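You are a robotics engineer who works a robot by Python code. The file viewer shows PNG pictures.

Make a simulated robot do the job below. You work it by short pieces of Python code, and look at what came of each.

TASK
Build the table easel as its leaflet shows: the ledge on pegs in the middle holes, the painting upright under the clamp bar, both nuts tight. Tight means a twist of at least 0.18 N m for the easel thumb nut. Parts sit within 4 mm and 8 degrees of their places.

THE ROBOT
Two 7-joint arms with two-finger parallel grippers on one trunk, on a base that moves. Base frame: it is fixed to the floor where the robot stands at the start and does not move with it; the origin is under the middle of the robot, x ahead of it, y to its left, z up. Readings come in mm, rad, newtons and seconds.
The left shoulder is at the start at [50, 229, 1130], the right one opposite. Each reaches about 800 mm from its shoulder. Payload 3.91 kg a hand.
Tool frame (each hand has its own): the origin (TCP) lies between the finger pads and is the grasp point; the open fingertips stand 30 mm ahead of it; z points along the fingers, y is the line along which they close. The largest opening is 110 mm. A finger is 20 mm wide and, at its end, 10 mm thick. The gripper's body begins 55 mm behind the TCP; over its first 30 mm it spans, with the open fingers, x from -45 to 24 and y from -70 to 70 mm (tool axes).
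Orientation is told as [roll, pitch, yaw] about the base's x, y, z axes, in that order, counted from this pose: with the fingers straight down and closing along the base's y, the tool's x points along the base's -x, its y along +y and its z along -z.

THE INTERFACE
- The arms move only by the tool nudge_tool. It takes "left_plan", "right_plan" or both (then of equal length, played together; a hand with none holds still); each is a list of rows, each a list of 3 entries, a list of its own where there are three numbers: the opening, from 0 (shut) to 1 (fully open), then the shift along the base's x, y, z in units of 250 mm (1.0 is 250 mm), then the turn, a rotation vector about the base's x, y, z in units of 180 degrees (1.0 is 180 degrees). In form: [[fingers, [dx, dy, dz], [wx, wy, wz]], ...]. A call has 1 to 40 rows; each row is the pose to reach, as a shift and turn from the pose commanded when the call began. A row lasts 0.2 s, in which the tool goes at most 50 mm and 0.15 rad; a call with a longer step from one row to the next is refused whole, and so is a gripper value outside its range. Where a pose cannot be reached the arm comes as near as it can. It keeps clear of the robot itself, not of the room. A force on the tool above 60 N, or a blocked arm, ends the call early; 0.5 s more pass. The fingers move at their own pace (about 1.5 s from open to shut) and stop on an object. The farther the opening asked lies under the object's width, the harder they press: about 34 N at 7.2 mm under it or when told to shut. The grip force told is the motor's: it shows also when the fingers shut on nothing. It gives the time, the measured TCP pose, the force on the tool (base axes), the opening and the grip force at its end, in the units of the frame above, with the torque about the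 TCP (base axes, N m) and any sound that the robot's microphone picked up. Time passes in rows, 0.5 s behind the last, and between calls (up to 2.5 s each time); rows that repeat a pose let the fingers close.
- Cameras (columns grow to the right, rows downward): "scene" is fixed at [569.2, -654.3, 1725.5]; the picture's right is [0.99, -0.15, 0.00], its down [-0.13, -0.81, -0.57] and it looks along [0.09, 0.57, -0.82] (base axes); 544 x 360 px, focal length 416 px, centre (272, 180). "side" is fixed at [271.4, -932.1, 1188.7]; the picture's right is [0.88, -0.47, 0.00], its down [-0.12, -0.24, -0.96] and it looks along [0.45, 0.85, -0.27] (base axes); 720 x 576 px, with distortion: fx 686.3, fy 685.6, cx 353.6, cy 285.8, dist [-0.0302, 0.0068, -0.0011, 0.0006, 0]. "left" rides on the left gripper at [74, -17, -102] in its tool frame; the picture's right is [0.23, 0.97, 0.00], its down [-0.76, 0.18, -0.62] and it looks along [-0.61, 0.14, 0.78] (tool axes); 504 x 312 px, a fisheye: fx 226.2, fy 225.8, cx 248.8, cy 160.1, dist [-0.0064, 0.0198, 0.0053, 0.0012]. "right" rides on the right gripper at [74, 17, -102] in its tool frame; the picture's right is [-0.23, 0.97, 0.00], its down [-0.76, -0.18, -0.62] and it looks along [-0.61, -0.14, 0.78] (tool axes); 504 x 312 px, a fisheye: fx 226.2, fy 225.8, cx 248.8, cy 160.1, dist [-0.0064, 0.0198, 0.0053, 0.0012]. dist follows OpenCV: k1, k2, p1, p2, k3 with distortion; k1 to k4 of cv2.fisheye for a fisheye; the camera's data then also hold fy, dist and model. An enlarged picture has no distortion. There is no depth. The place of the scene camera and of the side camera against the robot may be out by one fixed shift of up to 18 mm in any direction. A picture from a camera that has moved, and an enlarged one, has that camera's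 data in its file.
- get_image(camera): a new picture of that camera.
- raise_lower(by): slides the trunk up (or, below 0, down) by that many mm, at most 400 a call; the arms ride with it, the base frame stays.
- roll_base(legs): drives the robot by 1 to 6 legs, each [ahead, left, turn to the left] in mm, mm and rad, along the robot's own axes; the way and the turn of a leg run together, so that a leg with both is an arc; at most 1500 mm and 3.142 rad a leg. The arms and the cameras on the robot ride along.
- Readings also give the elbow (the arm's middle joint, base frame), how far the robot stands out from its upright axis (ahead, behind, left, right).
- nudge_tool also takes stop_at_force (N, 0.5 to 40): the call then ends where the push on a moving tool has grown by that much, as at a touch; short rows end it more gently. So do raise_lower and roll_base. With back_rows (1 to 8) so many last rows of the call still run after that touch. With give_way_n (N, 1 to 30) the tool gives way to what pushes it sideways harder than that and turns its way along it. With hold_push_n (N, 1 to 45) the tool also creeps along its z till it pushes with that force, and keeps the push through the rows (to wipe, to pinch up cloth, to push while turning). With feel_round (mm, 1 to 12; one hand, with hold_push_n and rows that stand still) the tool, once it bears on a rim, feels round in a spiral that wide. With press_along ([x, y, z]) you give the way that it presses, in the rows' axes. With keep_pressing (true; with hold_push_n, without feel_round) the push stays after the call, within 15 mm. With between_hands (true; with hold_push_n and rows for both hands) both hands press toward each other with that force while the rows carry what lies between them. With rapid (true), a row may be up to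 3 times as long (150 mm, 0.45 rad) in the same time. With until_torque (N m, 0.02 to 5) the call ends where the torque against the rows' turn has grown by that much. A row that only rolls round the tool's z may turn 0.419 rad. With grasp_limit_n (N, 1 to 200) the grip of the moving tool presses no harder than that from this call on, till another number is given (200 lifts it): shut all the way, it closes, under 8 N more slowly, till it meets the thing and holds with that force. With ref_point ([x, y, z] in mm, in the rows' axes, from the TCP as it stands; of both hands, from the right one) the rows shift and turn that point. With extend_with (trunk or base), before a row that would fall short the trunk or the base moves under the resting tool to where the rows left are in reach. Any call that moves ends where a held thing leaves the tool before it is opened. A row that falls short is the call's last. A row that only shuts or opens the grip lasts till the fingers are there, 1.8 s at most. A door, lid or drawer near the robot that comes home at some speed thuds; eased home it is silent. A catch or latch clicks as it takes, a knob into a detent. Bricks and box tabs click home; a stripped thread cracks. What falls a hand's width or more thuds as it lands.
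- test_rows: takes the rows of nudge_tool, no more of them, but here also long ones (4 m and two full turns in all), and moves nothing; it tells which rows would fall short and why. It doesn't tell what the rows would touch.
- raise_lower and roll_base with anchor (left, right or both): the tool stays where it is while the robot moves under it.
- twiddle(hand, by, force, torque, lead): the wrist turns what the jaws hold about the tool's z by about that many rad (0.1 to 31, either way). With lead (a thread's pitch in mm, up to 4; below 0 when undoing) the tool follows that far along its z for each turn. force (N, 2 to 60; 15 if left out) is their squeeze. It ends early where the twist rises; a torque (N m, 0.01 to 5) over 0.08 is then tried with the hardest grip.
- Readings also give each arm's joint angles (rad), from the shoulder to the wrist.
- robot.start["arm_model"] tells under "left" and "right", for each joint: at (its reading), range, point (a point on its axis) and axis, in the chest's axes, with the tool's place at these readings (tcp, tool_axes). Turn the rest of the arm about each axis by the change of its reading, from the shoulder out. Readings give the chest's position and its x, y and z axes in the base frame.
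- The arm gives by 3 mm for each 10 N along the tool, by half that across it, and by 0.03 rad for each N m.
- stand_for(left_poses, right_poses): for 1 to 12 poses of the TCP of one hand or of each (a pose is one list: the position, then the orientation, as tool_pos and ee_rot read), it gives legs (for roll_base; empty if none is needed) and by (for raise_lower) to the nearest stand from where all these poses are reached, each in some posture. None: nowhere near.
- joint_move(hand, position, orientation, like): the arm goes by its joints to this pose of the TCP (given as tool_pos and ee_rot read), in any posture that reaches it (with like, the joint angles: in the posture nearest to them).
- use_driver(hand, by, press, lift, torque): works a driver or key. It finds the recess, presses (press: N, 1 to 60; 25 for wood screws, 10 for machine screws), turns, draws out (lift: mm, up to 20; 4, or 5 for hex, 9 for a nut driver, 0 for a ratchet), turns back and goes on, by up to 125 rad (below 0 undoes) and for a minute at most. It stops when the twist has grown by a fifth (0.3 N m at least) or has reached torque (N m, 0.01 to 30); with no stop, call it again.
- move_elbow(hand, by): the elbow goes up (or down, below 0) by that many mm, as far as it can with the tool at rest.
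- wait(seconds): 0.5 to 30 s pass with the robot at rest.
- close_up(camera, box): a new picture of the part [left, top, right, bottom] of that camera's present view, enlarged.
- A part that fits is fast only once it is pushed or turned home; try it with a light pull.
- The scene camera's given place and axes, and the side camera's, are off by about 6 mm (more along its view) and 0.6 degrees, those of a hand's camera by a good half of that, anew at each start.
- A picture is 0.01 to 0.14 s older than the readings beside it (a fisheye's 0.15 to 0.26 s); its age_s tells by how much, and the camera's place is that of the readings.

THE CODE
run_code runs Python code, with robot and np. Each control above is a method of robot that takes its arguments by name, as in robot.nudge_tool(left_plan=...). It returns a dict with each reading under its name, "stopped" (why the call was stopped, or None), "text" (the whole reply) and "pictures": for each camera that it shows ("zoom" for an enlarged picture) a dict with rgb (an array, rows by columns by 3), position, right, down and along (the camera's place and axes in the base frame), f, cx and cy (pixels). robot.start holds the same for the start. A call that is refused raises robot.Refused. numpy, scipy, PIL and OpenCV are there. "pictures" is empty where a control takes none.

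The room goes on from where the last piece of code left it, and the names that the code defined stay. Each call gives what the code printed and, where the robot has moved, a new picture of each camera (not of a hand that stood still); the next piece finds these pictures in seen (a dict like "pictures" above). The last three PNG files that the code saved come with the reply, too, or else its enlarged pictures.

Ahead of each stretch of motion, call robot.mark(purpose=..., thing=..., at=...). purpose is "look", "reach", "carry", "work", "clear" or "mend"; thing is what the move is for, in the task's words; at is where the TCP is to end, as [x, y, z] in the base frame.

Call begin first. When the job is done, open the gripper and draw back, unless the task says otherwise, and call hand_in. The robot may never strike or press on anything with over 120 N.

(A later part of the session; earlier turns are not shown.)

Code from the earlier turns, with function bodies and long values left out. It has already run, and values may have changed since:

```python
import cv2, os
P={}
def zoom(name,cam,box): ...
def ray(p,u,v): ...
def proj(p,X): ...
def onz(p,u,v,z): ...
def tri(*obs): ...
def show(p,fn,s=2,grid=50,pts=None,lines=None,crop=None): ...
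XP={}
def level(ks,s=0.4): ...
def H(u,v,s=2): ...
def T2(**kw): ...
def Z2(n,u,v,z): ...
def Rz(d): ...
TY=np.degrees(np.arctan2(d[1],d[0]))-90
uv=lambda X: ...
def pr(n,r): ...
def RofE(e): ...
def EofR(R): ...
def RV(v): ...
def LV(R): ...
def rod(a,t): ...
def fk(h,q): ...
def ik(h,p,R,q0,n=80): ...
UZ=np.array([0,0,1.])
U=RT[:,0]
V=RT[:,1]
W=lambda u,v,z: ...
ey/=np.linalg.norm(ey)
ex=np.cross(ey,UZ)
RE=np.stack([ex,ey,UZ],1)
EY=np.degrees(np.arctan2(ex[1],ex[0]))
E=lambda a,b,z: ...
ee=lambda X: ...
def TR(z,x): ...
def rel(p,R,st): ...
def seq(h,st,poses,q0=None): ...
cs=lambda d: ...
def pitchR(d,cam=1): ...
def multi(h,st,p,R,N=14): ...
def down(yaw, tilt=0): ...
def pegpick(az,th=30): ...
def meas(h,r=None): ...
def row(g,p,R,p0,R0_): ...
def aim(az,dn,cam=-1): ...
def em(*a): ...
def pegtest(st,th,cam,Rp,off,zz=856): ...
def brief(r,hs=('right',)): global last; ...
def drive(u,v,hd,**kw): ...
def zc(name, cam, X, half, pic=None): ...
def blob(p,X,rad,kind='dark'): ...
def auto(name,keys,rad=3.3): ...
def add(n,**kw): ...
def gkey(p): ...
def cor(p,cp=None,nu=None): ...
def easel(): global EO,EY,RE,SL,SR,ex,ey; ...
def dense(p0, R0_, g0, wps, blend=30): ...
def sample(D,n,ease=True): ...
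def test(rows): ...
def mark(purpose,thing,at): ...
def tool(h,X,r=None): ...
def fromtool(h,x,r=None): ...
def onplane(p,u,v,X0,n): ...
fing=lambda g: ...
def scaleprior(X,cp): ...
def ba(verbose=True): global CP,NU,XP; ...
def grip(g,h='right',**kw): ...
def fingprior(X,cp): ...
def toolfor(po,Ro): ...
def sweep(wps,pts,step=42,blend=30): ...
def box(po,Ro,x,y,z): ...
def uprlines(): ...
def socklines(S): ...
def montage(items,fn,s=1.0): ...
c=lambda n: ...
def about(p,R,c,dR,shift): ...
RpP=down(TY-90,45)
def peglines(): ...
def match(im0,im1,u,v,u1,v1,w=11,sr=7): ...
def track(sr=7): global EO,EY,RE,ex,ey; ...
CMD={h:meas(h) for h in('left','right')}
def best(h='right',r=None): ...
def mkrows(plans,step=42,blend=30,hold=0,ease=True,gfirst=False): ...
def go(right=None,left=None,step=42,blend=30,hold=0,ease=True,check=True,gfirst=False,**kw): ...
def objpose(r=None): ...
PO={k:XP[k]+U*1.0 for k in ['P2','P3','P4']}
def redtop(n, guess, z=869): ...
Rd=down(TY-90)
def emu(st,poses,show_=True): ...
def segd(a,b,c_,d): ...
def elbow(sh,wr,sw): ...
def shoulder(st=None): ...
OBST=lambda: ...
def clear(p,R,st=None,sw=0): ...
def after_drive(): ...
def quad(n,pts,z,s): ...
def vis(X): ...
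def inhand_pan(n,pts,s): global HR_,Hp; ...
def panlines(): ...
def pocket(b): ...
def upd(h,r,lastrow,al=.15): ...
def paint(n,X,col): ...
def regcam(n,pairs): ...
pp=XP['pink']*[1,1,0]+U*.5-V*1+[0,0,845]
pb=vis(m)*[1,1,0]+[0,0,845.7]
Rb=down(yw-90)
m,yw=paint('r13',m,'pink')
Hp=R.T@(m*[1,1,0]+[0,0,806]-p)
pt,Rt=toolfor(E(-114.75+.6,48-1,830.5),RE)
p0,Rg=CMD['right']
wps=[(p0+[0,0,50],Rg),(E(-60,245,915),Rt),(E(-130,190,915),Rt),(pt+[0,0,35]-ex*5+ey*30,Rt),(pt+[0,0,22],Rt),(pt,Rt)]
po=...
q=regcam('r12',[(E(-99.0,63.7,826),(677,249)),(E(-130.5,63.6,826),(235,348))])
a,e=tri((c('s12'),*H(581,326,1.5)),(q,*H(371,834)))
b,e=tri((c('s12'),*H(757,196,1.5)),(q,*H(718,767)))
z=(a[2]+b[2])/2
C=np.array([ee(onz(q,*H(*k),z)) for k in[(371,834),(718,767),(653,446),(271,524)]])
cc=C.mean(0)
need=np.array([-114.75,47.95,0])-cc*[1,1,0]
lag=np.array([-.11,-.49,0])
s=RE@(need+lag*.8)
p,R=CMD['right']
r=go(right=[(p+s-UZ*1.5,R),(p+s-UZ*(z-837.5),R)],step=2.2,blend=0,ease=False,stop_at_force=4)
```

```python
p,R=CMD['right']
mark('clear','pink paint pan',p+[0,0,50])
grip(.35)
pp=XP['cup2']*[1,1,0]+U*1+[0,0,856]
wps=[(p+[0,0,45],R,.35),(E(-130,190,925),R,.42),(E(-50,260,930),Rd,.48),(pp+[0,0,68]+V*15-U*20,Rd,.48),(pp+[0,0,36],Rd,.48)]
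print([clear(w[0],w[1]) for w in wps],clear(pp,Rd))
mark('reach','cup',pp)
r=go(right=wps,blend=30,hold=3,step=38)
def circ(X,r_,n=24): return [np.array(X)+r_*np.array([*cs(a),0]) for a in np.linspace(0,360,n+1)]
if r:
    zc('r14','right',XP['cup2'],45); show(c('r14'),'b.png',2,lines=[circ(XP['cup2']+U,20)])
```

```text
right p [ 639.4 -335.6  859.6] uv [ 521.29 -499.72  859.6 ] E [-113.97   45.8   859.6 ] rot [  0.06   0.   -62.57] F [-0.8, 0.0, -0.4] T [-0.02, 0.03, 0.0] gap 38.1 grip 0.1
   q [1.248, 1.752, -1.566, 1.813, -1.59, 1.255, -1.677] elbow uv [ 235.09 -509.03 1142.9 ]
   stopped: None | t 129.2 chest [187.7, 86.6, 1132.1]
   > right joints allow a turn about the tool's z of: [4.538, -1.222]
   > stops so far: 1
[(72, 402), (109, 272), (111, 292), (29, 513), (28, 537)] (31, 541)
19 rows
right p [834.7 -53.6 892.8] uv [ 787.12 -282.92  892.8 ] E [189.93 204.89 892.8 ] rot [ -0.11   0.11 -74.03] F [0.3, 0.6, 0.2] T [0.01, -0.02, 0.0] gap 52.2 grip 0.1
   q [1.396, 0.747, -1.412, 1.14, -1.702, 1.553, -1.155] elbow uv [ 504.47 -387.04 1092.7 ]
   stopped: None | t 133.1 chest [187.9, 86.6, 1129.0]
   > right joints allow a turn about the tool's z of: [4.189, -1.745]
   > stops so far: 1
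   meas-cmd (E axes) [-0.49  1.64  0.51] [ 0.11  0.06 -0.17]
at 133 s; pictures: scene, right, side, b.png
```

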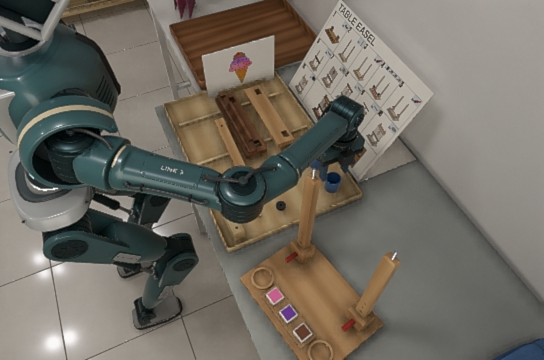

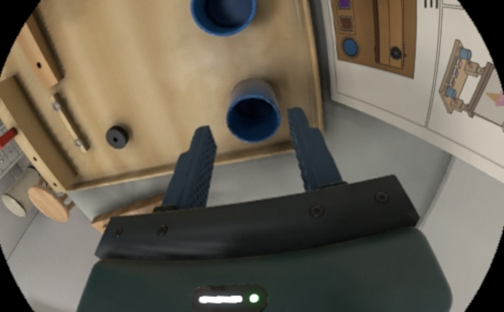

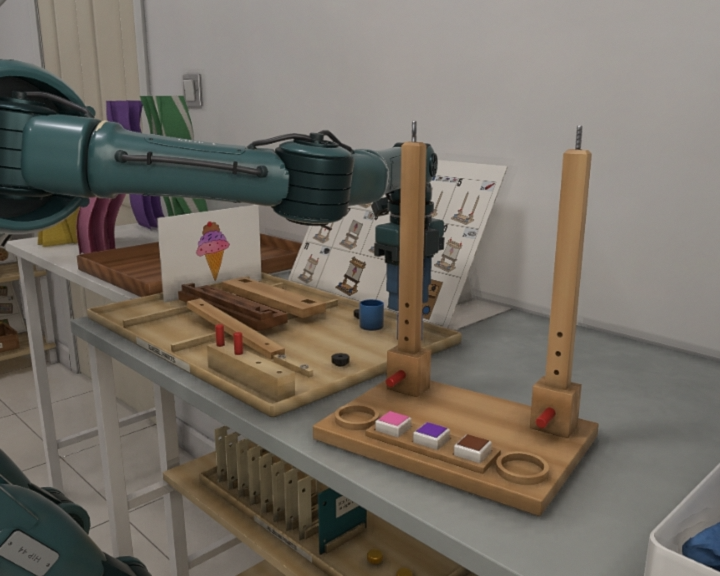

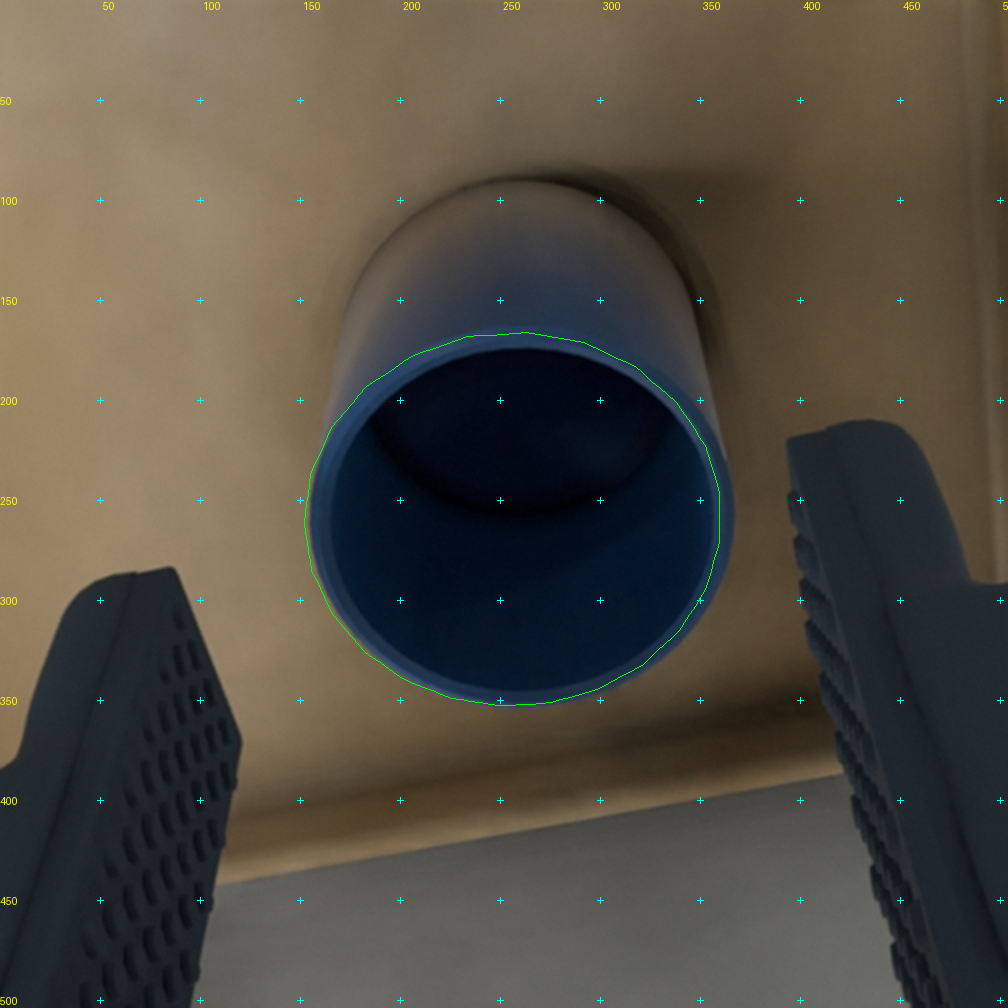

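```python
m=XP['cup2']+U*1.9+V*.2
pb=vis(m)*[1,1,0]+[0,0,856]
go(right=[(pb+[0,0,20],Rd),(pb,Rd)],step=14,blend=4)
grip(0,grasp_limit_n=16)
p,R=best(); Hp=R.T@(vis(m)*[1,1,0]+[0,0,806]-p); print(Hp); Hp[1]=0; HR_=down(-90).T
pt,Rt=toolfor(E(-110+.6,-100-1,830.5),RE); p0,Rg=CMD['right']
wps=[(p0+[0,0,55],Rg),(E(-50,260,930),Rt),(E(-130,185,930),Rt),(pt+[0,0,42]-ex*5+ey*40,Rt),(pt+[0,0,22],Rt),(pt,Rt)]
print([clear(w[0],w[1]) for w in wps])
mark('carry','cup',pt-[0,0,12])
r=go(right=wps,blend=30,hold=3,step=38)
def cuplines():
    po,Ro=objpose(); return [circ(po,20),circ(po+[0,0,44],20)]
if r:
    po,Ro=objpose(); print(ee(po),np.degrees(LV(RE.T@Ro)))
    zc('s12','side',po+[0,0,12],48); zc('r12','right',po+[0,0,12],42)
    show(c('s12'),'a.png',1.5,lines=cuplines()+[circ(E(-110,-100,826),21)]); show(c('r12'),'b.png',2,lines=cuplines()+[circ(E(-110,-100,826),21),circ(E(-110,-100,826),26)])
```

```text
4 rows
right p [836.6 -56.4 855.2] uv [ 788.17 -286.14  855.2 ] E [190.31 201.53 855.2 ] rot [ -0.11   0.11 -74.03] F [-0.1, 0.7, 0.0] T [0.01, 0.01, 0.01] gap 52.2 grip 0.1
   q [1.337, 0.726, -1.426, 1.098, -1.719, 1.484, -1.176] elbow uv [ 503.15 -381.14 1073.9 ]
   stopped: None | t 134.2 chest [187.9, 86.6, 1129.0]
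   > right joints allow a turn about the tool's z of: [4.189, -1.745]
   > stops so far: 1
   meas-cmd (E axes) [-0.66  0.1  -0.83] [ 0.11  0.14 -0.08]
right p [836.6 -56.3 855.3] uv [ 788.19 -286.04  855.3 ] E [190.35 201.62 855.3 ] rot [ -0.11   0.11 -74.03] F [0.3, -0.3, 0.8] T [0.0, -0.01, -0.01] gap 39.5 grip 15.9
   q [1.337, 0.726, -1.426, 1.098, -1.719, 1.482, -1.176] elbow uv [ 503.15 -381.14 1073.9 ]
   stopped: None | t 135.4 chest [187.8, 86.7, 1129.0]
   > right joints allow a turn about the tool's z of: [4.189, -1.745]
   > stops so far: 1
[ 1.19  0.71 49.26]
[(27, 536), (111, 292), (106, 276), (67, 497), (58, 537), (58, 539)]
23 rows
right p [ 713.5 -464.7  880. ] uv [ 556.69 -644.3   880.  ] E [-108.28 -102.95  880.  ] rot [  0.23  -0.29 -62.34] F [0.2, 0.5, 0.6] T [-0.02, -0.02, 0.0] gap 39.5 grip 16.4
   q [1.236, 1.557, -1.442, 1.122, -1.485, 1.379, -2.189] elbow uv [ 294.29 -508.74 1124.7 ]
   stopped: None | t 140.1 chest [189.6, 86.7, 1130.7]
   > right joints allow a turn about the tool's z of: [5.061, -0.698]
   > stops so far: 1
   meas-cmd (E axes) [ 1.8  -0.64  0.73] [-0.22 -0.21  0.03]
[-107.42 -101.84  831.23] [-0.22 -0.21  0.03]
at 140 s; pictures: scene, right, side, a.png, b.png
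```

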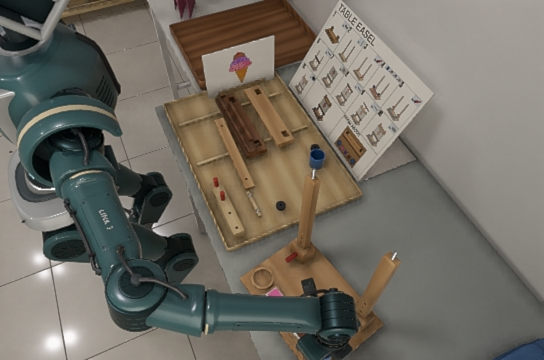

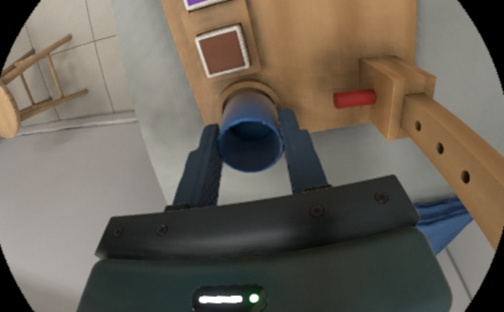

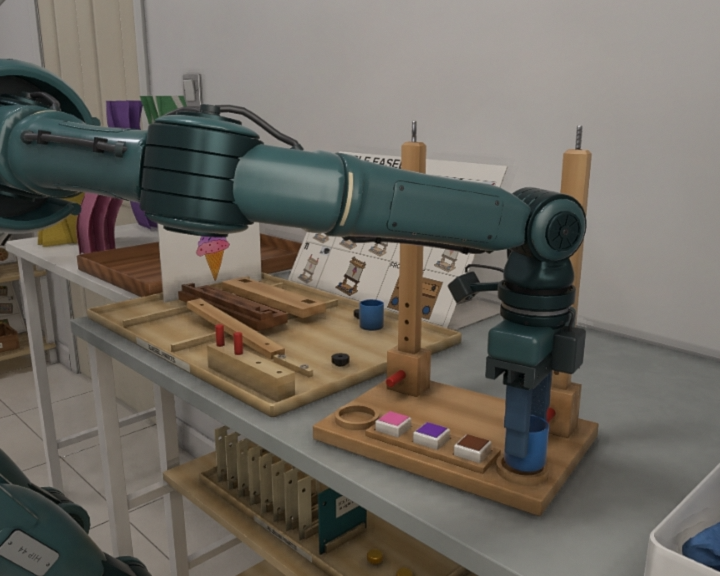

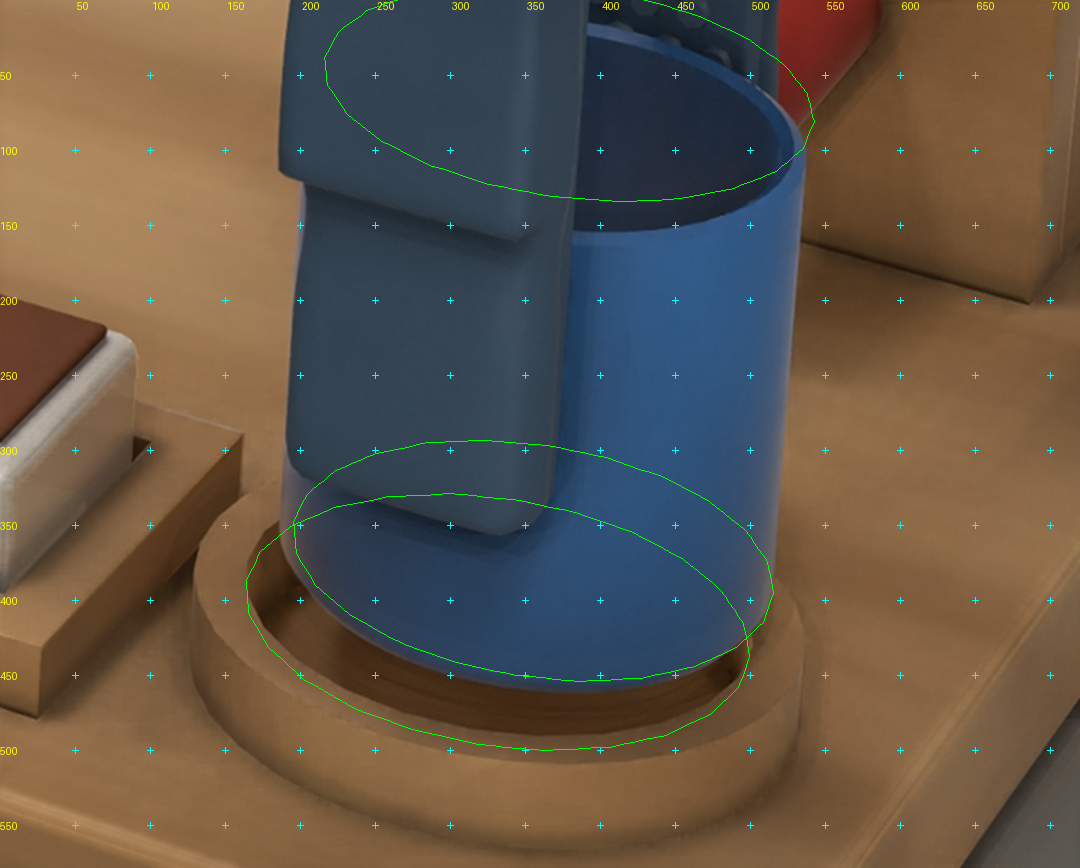

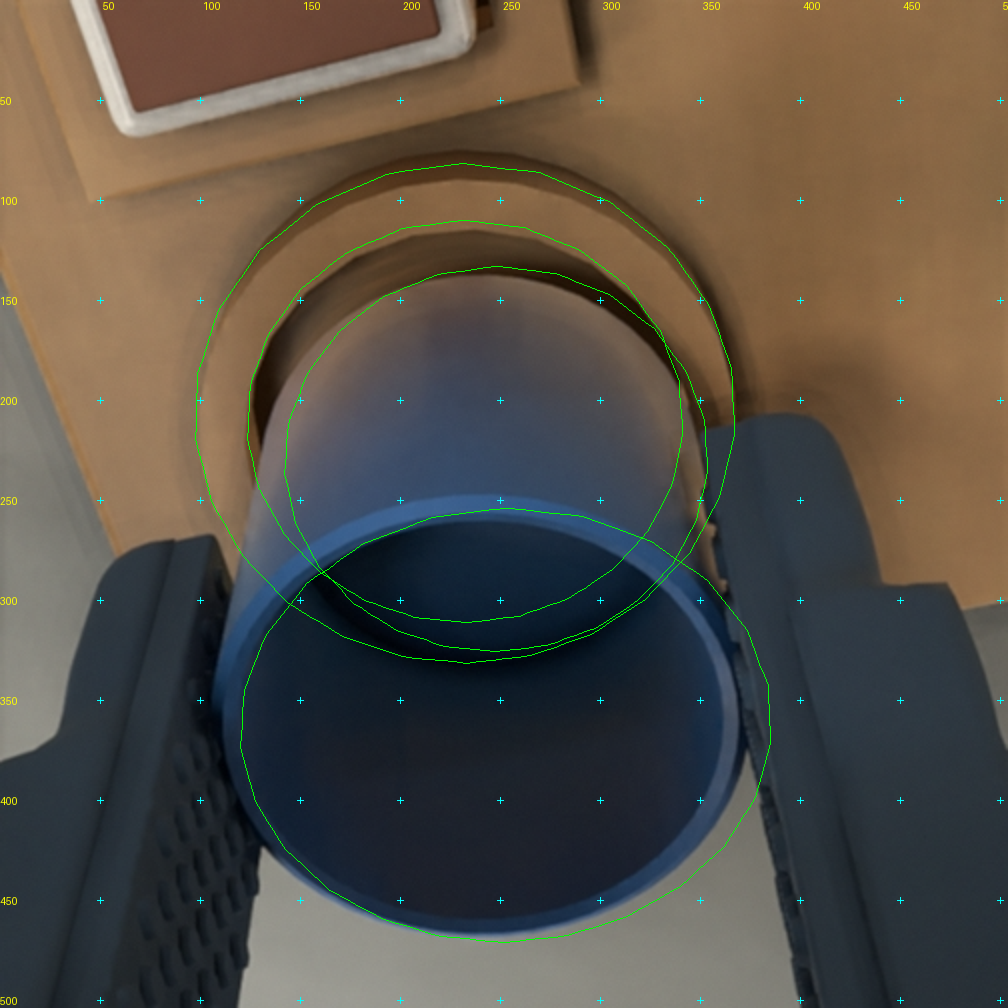

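```python
p,R=CMD['right']; s=ex*.5+ey*1.9
r=go(right=[(p+s-UZ*1.5,R),(p+s-UZ*12,R)],step=2.2,blend=0,ease=False,stop_at_force=4)
zc('s12','side',po+[0,0,12],48); zc('r12','right',po+[0,0,12],42)
montage([(P['s12'],{}),(P['r12'],{})],'a.png',1.3)
```

```text
6 rows
right p [ 711.6 -462.5  870. ] uv [ 555.47 -641.66  870.  ] E [-108.94 -100.12  870.  ] rot [  0.23  -0.06 -62.4 ] F [-0.3, -0.9, 2.9] T [-0.01, 0.04, 0.04] gap 39.5 grip 17.1
   q [1.213, 1.553, -1.456, 1.124, -1.47, 1.346, -2.185] elbow uv [ 297.53 -504.36 1125.5 ]
   stopped: None | t 141.5 chest [189.4, 86.8, 1130.7]
   > right joints allow a turn about the tool's z of: [5.061, -0.698]
   > stops so far: 1
   meas-cmd (E axes) [ 0.53 -0.01  2.17] [-0.05 -0.16 -0.04]
at 142 s; pictures: scene, right, side, a.png
```

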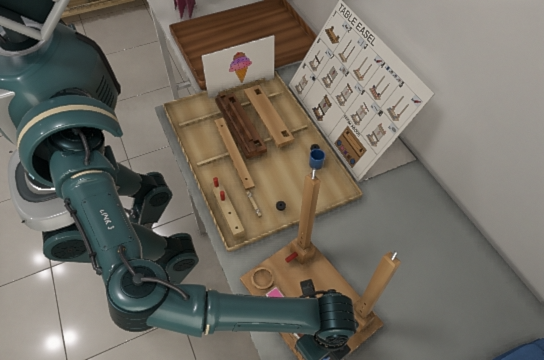

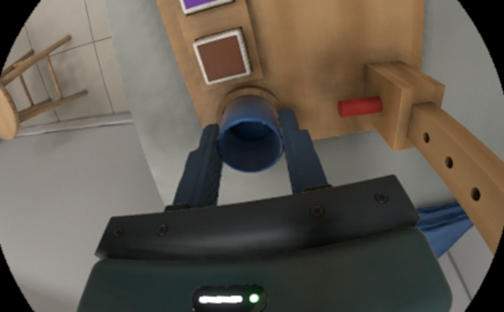

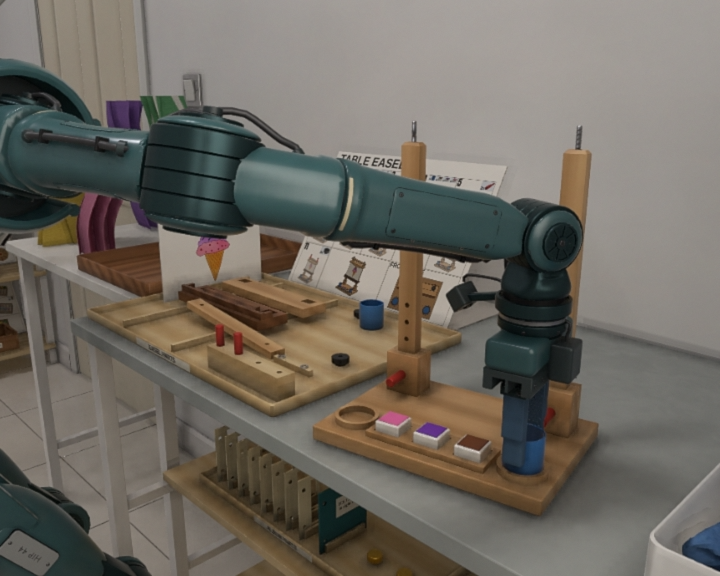

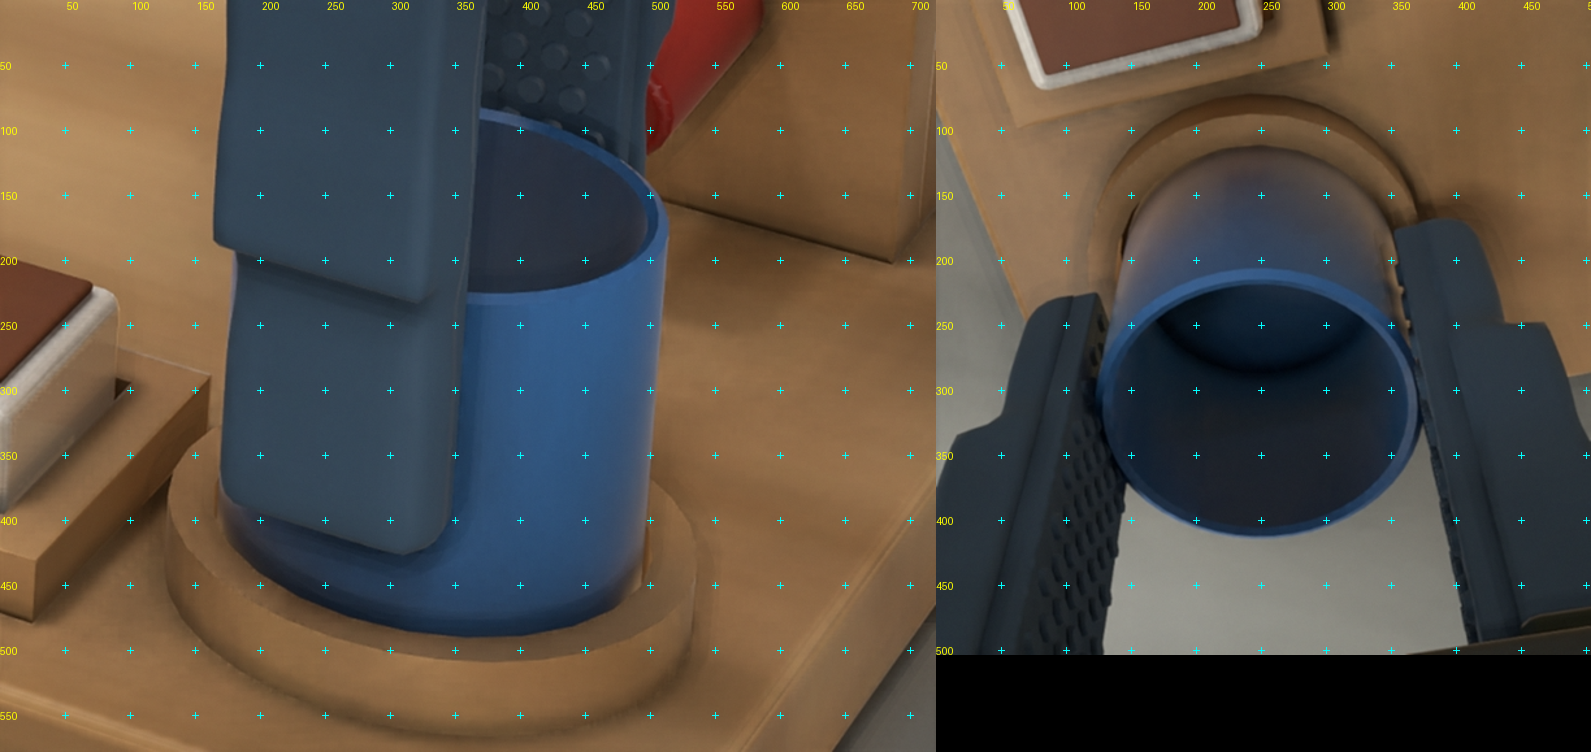

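```python
p,R=CMD['right']
mark('clear','cup',p+[0,0,55])
grip(.46)
pp=XP['cup1']*[1,1,0]+U*1.5+[0,0,856]
wps=[(p+[0,0,55],R,.46),(E(-130,185,935),R,.47),(E(-30,280,935),Rd,.48),(pp+[0,0,68]-U*20,Rd,.48),(pp+[0,0,36],Rd,.48)]
print([clear(w[0],w[1]) for w in wps],clear(pp,Rd))
mark('reach','cup',pp)
r=go(right=wps,blend=30,hold=3,step=40)
if r:
    zc('r14','right',XP['cup1'],45); show(c('r14'),'b.png',1.5,lines=[circ(XP['cup1']+U,20)])
```

```text
right p [ 711.9 -461.9  867.1] uv [ 555.93 -641.17  867.1 ] E [-108.4   -99.73  867.1 ] rot [  0.23  -0.06 -62.4 ] F [-0.1, -0.2, -0.3] T [0.02, -0.01, 0.0] gap 50.5 grip 0.0
   q [1.21, 1.552, -1.459, 1.124, -1.468, 1.339, -2.183] elbow uv [ 294.83 -505.77 1124.7 ]
   stopped: None | t 142.1 chest [189.5, 86.8, 1130.6]
   > right joints allow a turn about the tool's z of: [5.061, -0.698]
   > stops so far: 1
[(57, 533), (106, 274), (109, 300), (44, 506), (46, 528)] (49, 533)
23 rows
right p [813.1  24.6 893. ] uv [ 788.04 -201.8   893.  ] E [207.1  284.18 893.  ] rot [ -0.11  -0.11 -73.57] F [0.3, -0.1, -0.3] T [-0.01, -0.03, 0.01] gap 52.5 grip 0.0
   q [1.388, 0.609, -1.412, 1.176, -1.73, 1.566, -0.991] elbow uv [ 525.9  -349.92 1087.6 ]
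   stopped: None | t 146.8 chest [188.7, 85.2, 1134.2]
   > right joints allow a turn about the tool's z of: [4.014, -1.92]
   > stops so far: 1
   meas-cmd (E axes) [-0.95 -2.3   1.14] [-0.1   0.16  0.29]
at 147 s; pictures: scene, right, side, b.png
```

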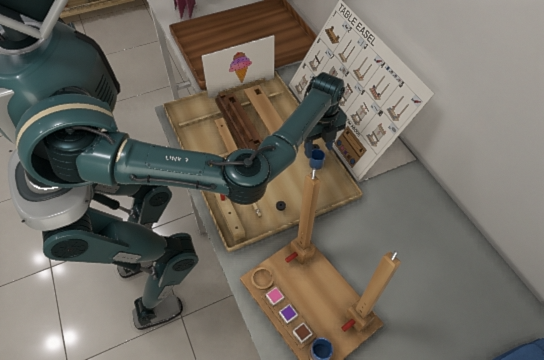

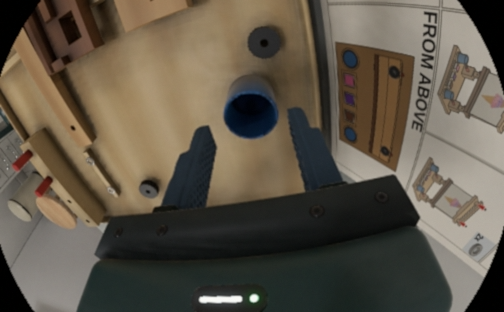

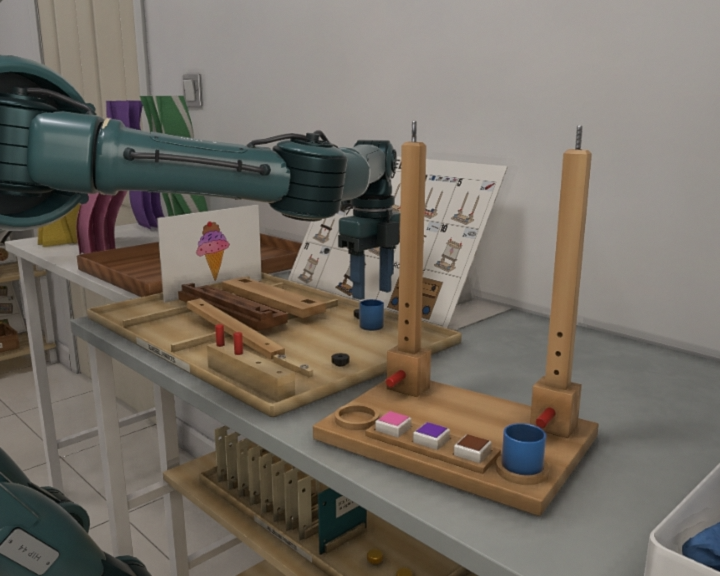

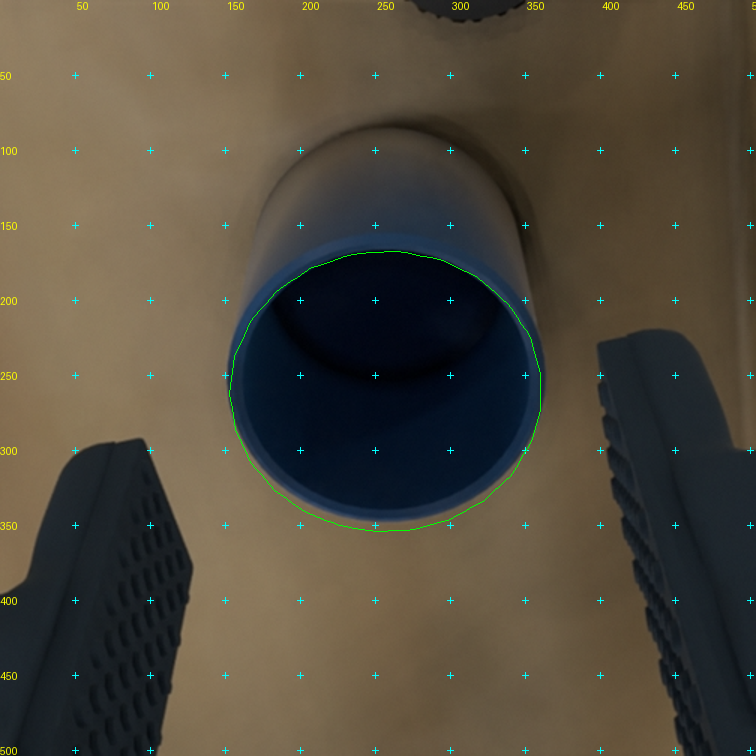

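```python
m=XP['cup1']+U*1.5+V*1.9
pb=vis(m)*[1,1,0]+[0,0,856]
go(right=[(pb+[0,0,20],Rd),(pb,Rd)],step=14,blend=4)
grip(0)
zc('r14','right',XP['cup1'],42)
def bluecirc(n,X):
    # rim of the cup: outer silhouette's lower half
    im=cv2.GaussianBlur(np.array(P[n]['rgb'],np.float32),(0,0),.8); f=(im[...,2]-im[...,0])/(im.sum(2)+1); return f
p,R=best(); Hp=R.T@(vis(m)*[1,1,0]+[0,0,806]-p); print(Hp); Hp[1]=0; HR_=down(-90).T
pt,Rt=toolfor(E(-110+.6,100-.8,830.5),RE); p0,Rg=CMD['right']
wps=[(p0+[0,0,55],Rg),(E(-30,280,925),Rt),(E(-125,195,920),Rt),(pt+[0,0,35]-ex*5+ey*25,Rt),(pt+[0,0,22],Rt),(pt,Rt)]
print([clear(w[0],w[1]) for w in wps])
mark('carry','cup',pt-[0,0,12])
r=go(right=wps,blend=30,hold=3,step=36)
if r:
    po,Ro=objpose(); print(ee(po),np.degrees(LV(RE.T@Ro)))
    zc('s12','side',po+[0,0,12],48); zc('r12','right',po+[0,0,12],42)
    show(c('s12'),'a.png',1.5); show(c('r12'),'b.png',2)
```

```text
4 rows
right p [812.8  27.3 856.8] uv [ 788.51 -199.12  856.8 ] E [208.09 286.72 856.8 ] rot [ -0.23  -0.06 -74.08] F [0.3, -0.8, -0.9] T [-0.02, 0.02, 0.03] gap 52.5 grip 0.1
   q [1.332, 0.586, -1.429, 1.136, -1.754, 1.497, -0.995] elbow uv [ 529.14 -346.28 1074.7 ]
   stopped: None | t 147.9 chest [188.7, 85.3, 1134.2]
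   > right joints allow a turn about the tool's z of: [4.014, -1.92]
   > stops so far: 1
   meas-cmd (E axes) [ 0.15 -0.72  0.81] [-0.02  0.18 -0.23]
right p [812.8  27.3 856.6] uv [ 788.51 -199.12  856.6 ] E [208.09 286.72 856.6 ] rot [ -0.11  -0.06 -74.08] F [-0.2, -0.3, -0.2] T [-0.03, 0.03, 0.02] gap 39.6 grip 17.1
   q [1.332, 0.586, -1.429, 1.136, -1.756, 1.497, -0.995] elbow uv [ 526.04 -344.03 1071.3 ]
   stopped: None | t 149.3 chest [188.6, 85.2, 1134.2]
   > right joints allow a turn about the tool's z of: [4.014, -1.92]
   > stops so far: 1
[ 0.79  0.29 50.71]
[(46, 529), (109, 301), (108, 271), (66, 334), (57, 358), (57, 361)]
19 rows
right p [ 617.1 -288.   880.6] uv [ 513.06 -447.8   880.6 ] E [-111.62   98.31  880.6 ] rot [  0.17   0.   -62.22] F [0.4, -0.1, -0.2] T [-0.02, 0.01, 0.01] gap 39.8 grip 16.5
   q [1.203, 1.784, -1.456, 2.014, -1.607, 1.314, -1.508] elbow uv [ 227.08 -503.6  1146.6 ]
   stopped: None | t 153.2 chest [188.9, 86.4, 1128.9]
   > right joints allow a turn about the tool's z of: [4.363, -1.396]
   > stops so far: 1
   meas-cmd (E axes) [-1.67 -0.35 -0.17] [ 0.01 -0.16  0.13]
[-110.93   98.86  830.33] [ 0.01 -0.16  0.13]
at 153 s; pictures: scene, right, side, a.png, b.png
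```

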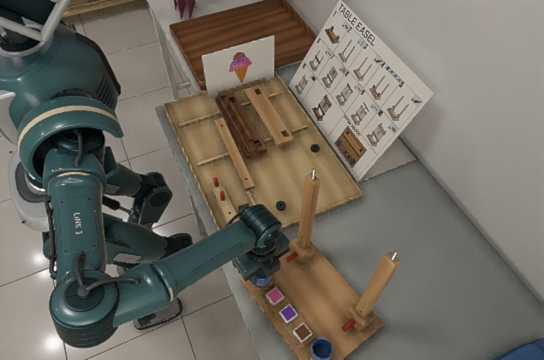

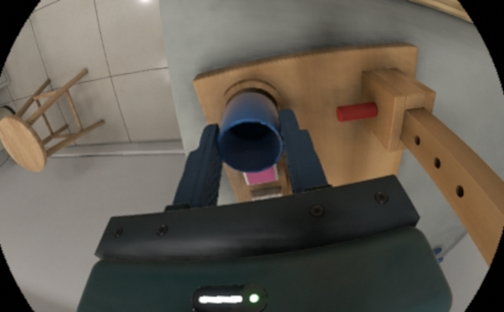

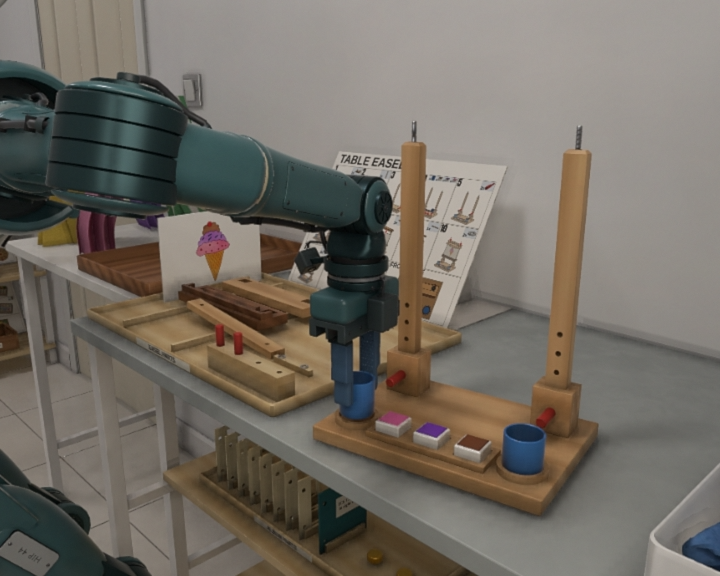

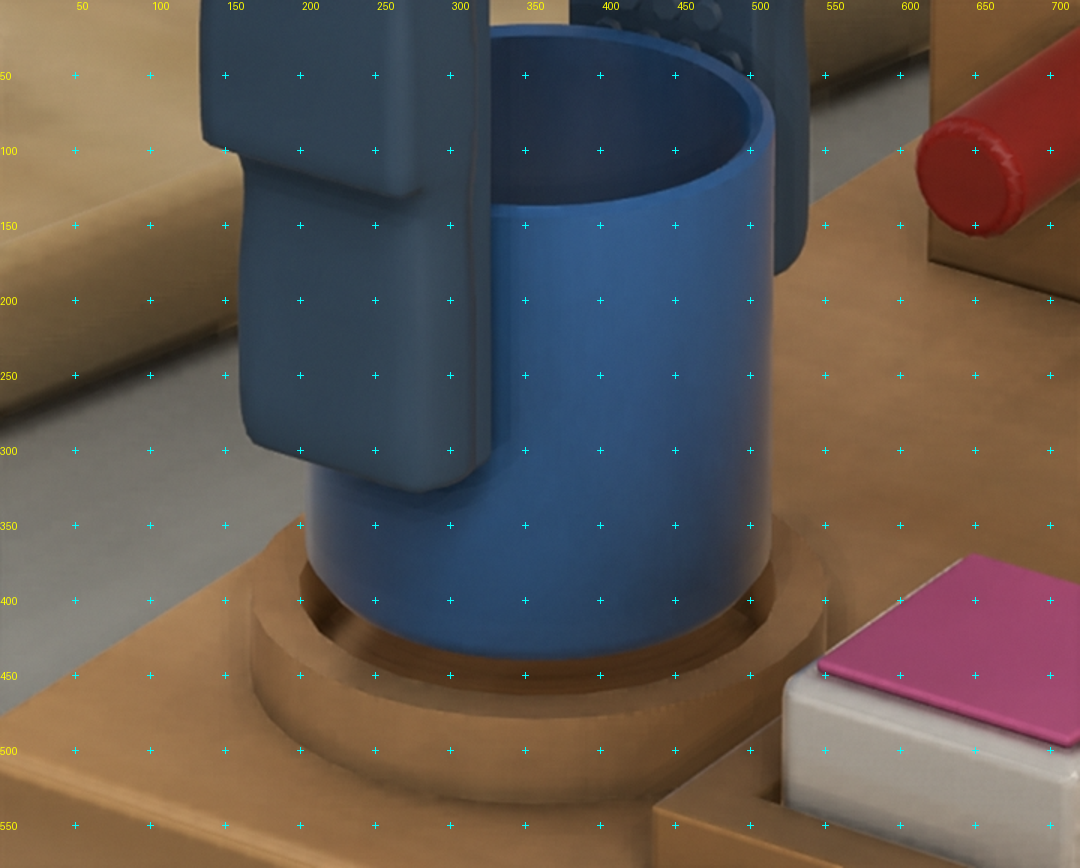

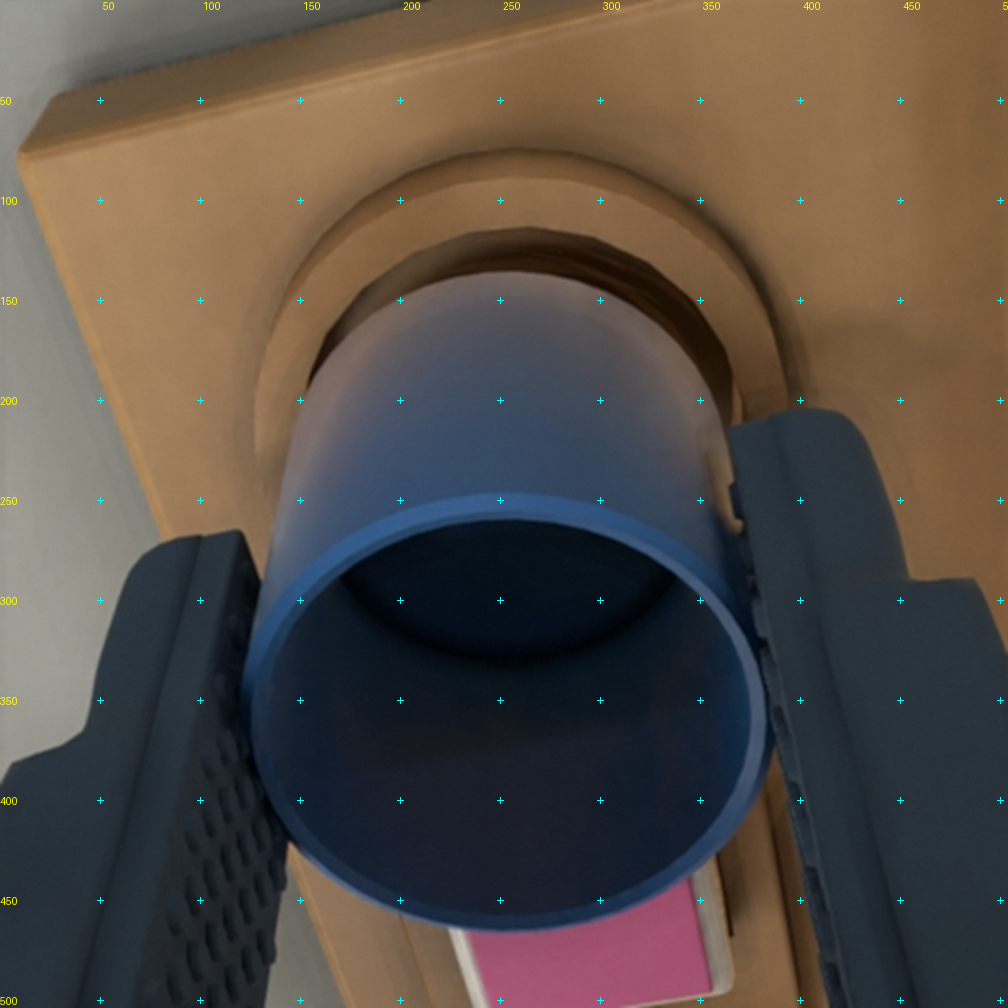

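```python
p,R=CMD['right']; s=ex*.1+ey*1.1
r=go(right=[(p+s-UZ*1.5,R),(p+s-UZ*11.6,R)],step=2.2,blend=0,ease=False,stop_at_force=4)
zc('s12','side',po+[0,0,12],48); zc('r12','right',po+[0,0,12],42)
montage([(P['s12'],{}),(P['r12'],{})],'a.png',1.1)
```

```text
6 rows
right p [ 617.6 -286.1  869.1] uv [ 514.07 -446.11  869.1 ] E [-110.3    99.76  869.1 ] rot [  0.17   0.   -62.22] F [-0.6, 0.5, 0.3] T [0.01, -0.03, 0.02] gap 39.8 grip 16.6
   q [1.183, 1.768, -1.473, 2.007, -1.623, 1.281, -1.497] elbow uv [ 229.98 -504.02 1145.8 ]
   stopped: None | t 154.8 chest [188.8, 86.5, 1129.0]
   > right joints allow a turn about the tool's z of: [4.363, -1.396]
   > stops so far: 1
   meas-cmd (E axes) [-0.02  0.19  0.11] [ 0.02 -0.12  0.12]
at 155 s; pictures: scene, right, side, a.png
```

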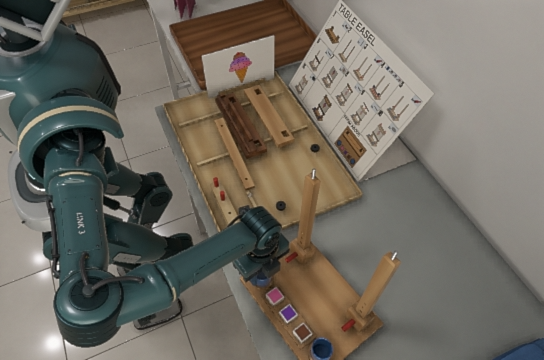

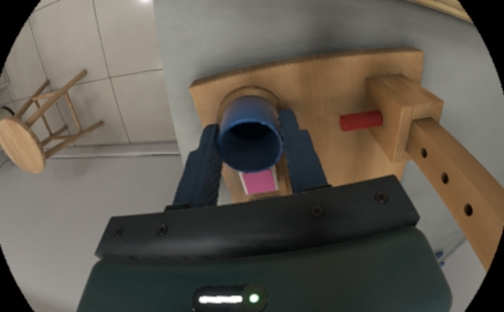

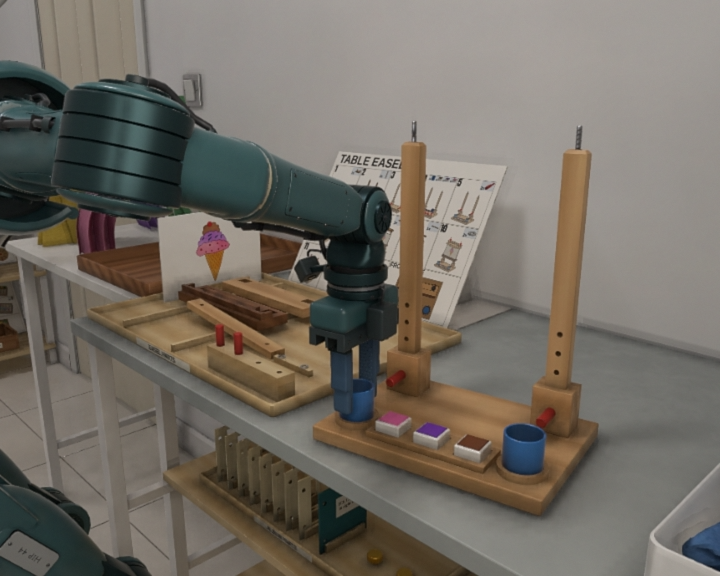

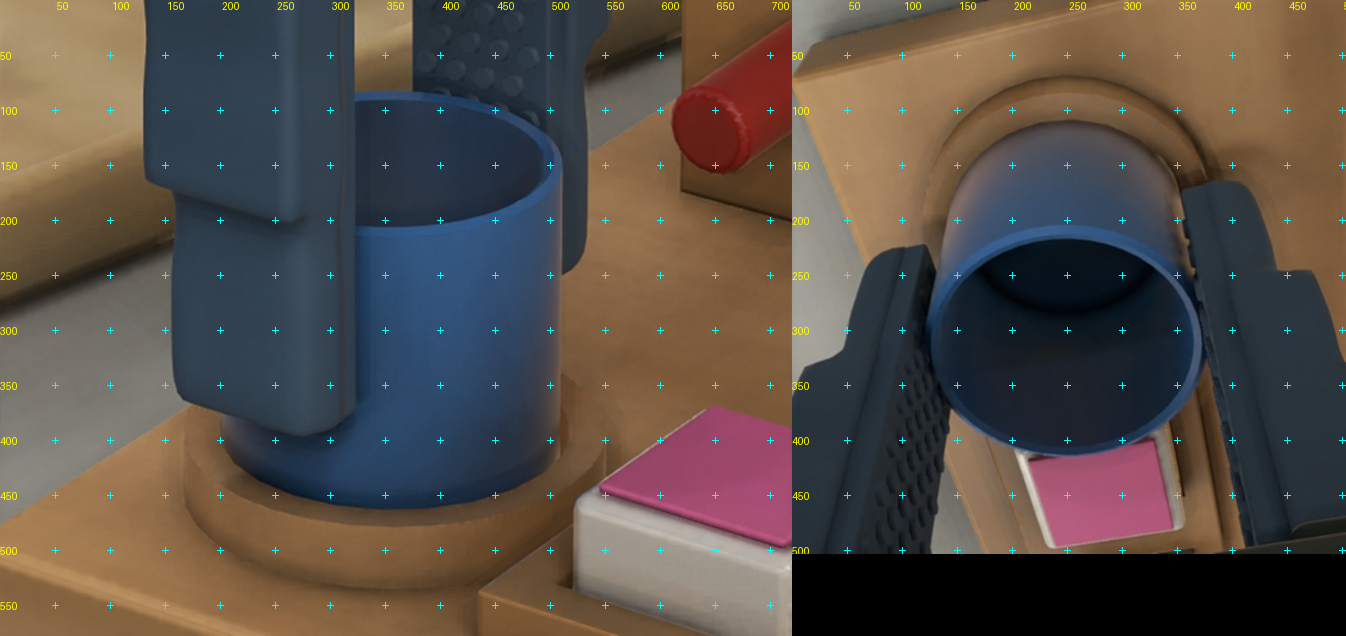

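```python
p,R=CMD['right']
mark('clear','cup',p+[0,0,55])
grip(.46)
pg=PO['P3']*[1,1,0]+U*.3-V*13.5+[0,0,872]
mark('reach','peg',pg)
r=go(right=[(p+[0,0,60],R,.46),(W(512,-330,955),down(EY-95,15),.3),(pg+[0,0,75],RpP,.22)],blend=30,step=38)
if r:
    r=drive(106,-197,TY,anchor='right'); after_drive()
```

```text
right p [ 617.6 -286.   869. ] uv [ 514.09 -446.02  869.  ] E [-110.25   99.85  869.  ] rot [  0.17   0.   -62.22] F [0.0, -0.5, -0.4] T [0.02, -0.03, 0.01] gap 50.6 grip 0.0
   q [1.183, 1.768, -1.473, 2.009, -1.623, 1.283, -1.496] elbow uv [ 229.98 -504.02 1145.8 ]
   stopped: None | t 155.4 chest [188.8, 86.5, 1128.9]
   > right joints allow a turn about the tool's z of: [4.363, -1.396]
   > stops so far: 1
11 rows
right p [553.5 -81.5 949.2] uv [ 509.21 -231.76  949.2 ] E [-72.09 310.73 949.2 ] rot [  0.06  44.86 -73.85] F [0.8, 0.3, -0.4] T [0.03, -0.02, 0.01] gap 24.0 grip 0.0
   q [1.241, 1.705, -1.44, 2.231, -0.899, 1.049, -1.285] elbow uv [ 249.96 -508.33 1136.7 ]
   stopped: None | t 158.2 chest [188.8, 86.5, 1128.8]
   > right joints allow a turn about the tool's z of: [4.189, -1.745]
   > stops so far: 1
   meas-cmd (E axes) [0.7  0.42 1.5 ] [-0.14 -0.01  0.07]
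right p [556.1 -84.4 948.1] uv [ 510.9  -235.27  948.1 ] E [-71.13 306.96 948.1 ] rot [ -0.11  44.86 -74.14] F [-0.7, -0.5, 0.2] T [-0.03, 0.02, 0.02] gap 24.0 grip 0.0
   q [1.429, 0.808, -1.562, 1.997, -1.328, 0.817, -0.536] elbow uv [ 380.43 -640.17 1096.  ]
left p [ 330.5  300.7 1099.5] uv [ 400.91  197.28 1099.5 ] E [ -92.16  752.78 1099.5 ] rot [-179.74   82.16  -53.51] F [0.8, -0.6, -0.2] T [-0.03, -0.02, 0.01] gap 110.0 grip 0.0
   q [1.529, 1.997, -1.728, 1.878, 0.141, 1.365, -1.798] elbow uv [  45.35  320.18 1133.5 ]
   stopped: None | t 163.7 chest [154.7, -163.2, 1130.2]
   > stops so far: 1
at 164 s; pictures: scene, right, left, side
```

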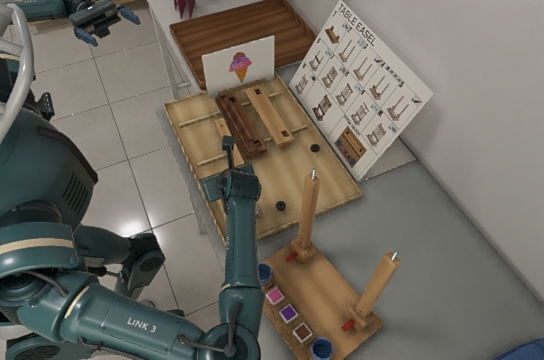

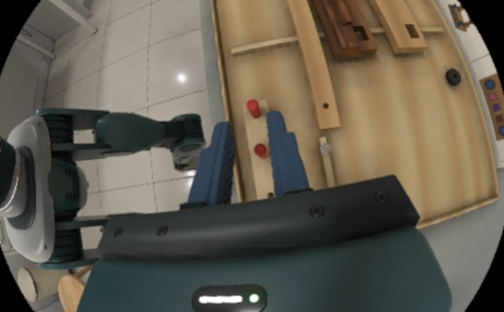

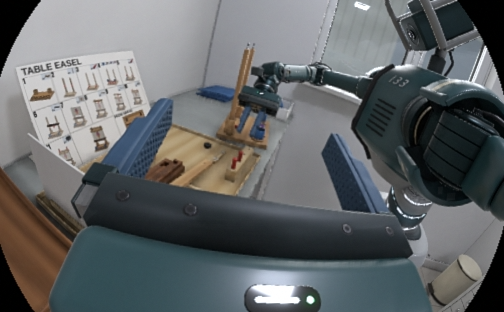

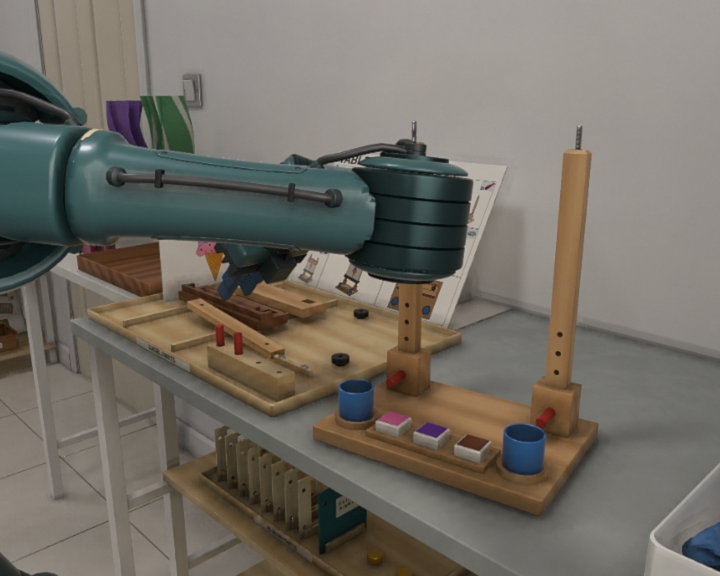

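```python
track()
MH={}
for nm,b in [('L',95),('R',-95)]:
    X=E(-7.5,b,912); zc('sh','side',X,45); zc('ch','scene',X,55)
    a=blob(P['sh'],X,3.4); b_=blob(P['ch'],X,3.0)
    print(nm,'side on face',ee(onplane(c('sh'),*a,X,ex)), 'tri',None if b_ is None else [ee(tri((c('sh'),*a),(c('ch'),*b_))[0])])
    MH[nm]=onplane(c('sh'),*a,X,ex)
r=go(right=[(pg+[0,0,30],RpP,.22)],step=25,hold=3)
zc('r7','right',PO['P3'],50); show(c('r7'),'a.png',1.5,pts=list(PO.values()))
```

```text
base: n 22 med res 0.34 moved [-0.22 -0.1   0.  ] 0.04 total [ 0.76 -0.25  0.  ] yaw 27.7
L side on face [ -7.5   95.03 911.49] tri [array([ -7.77,  94.73, 911.6 ])]
R side on face [ -7.5  -94.75 911.41] tri [array([ -7.64, -94.93, 911.48])]
5 rows
right p [553.9 -79.8 901. ] uv [ 510.06 -230.24  901.  ] E [-70.49 312.21 901.  ] rot [  0.    44.86 -74.14] F [1.2, 1.1, -0.2] T [0.03, 0.0, -0.01] gap 24.0 grip 0.1
   q [1.34, 0.787, -1.604, 1.96, -1.401, 0.747, -0.574] elbow uv [ 380.86 -632.18 1074.5 ]
   stopped: None | t 164.8 chest [154.5, -162.9, 1130.2]
   > right joints allow a turn about the tool's z of: [4.887, -2.443]
   > stops so far: 1
   meas-cmd (E axes) [ 0.51  0.95 -0.76] [-0.15  0.05 -0.24]
at 165 s; pictures: scene, right, side, a.png
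```

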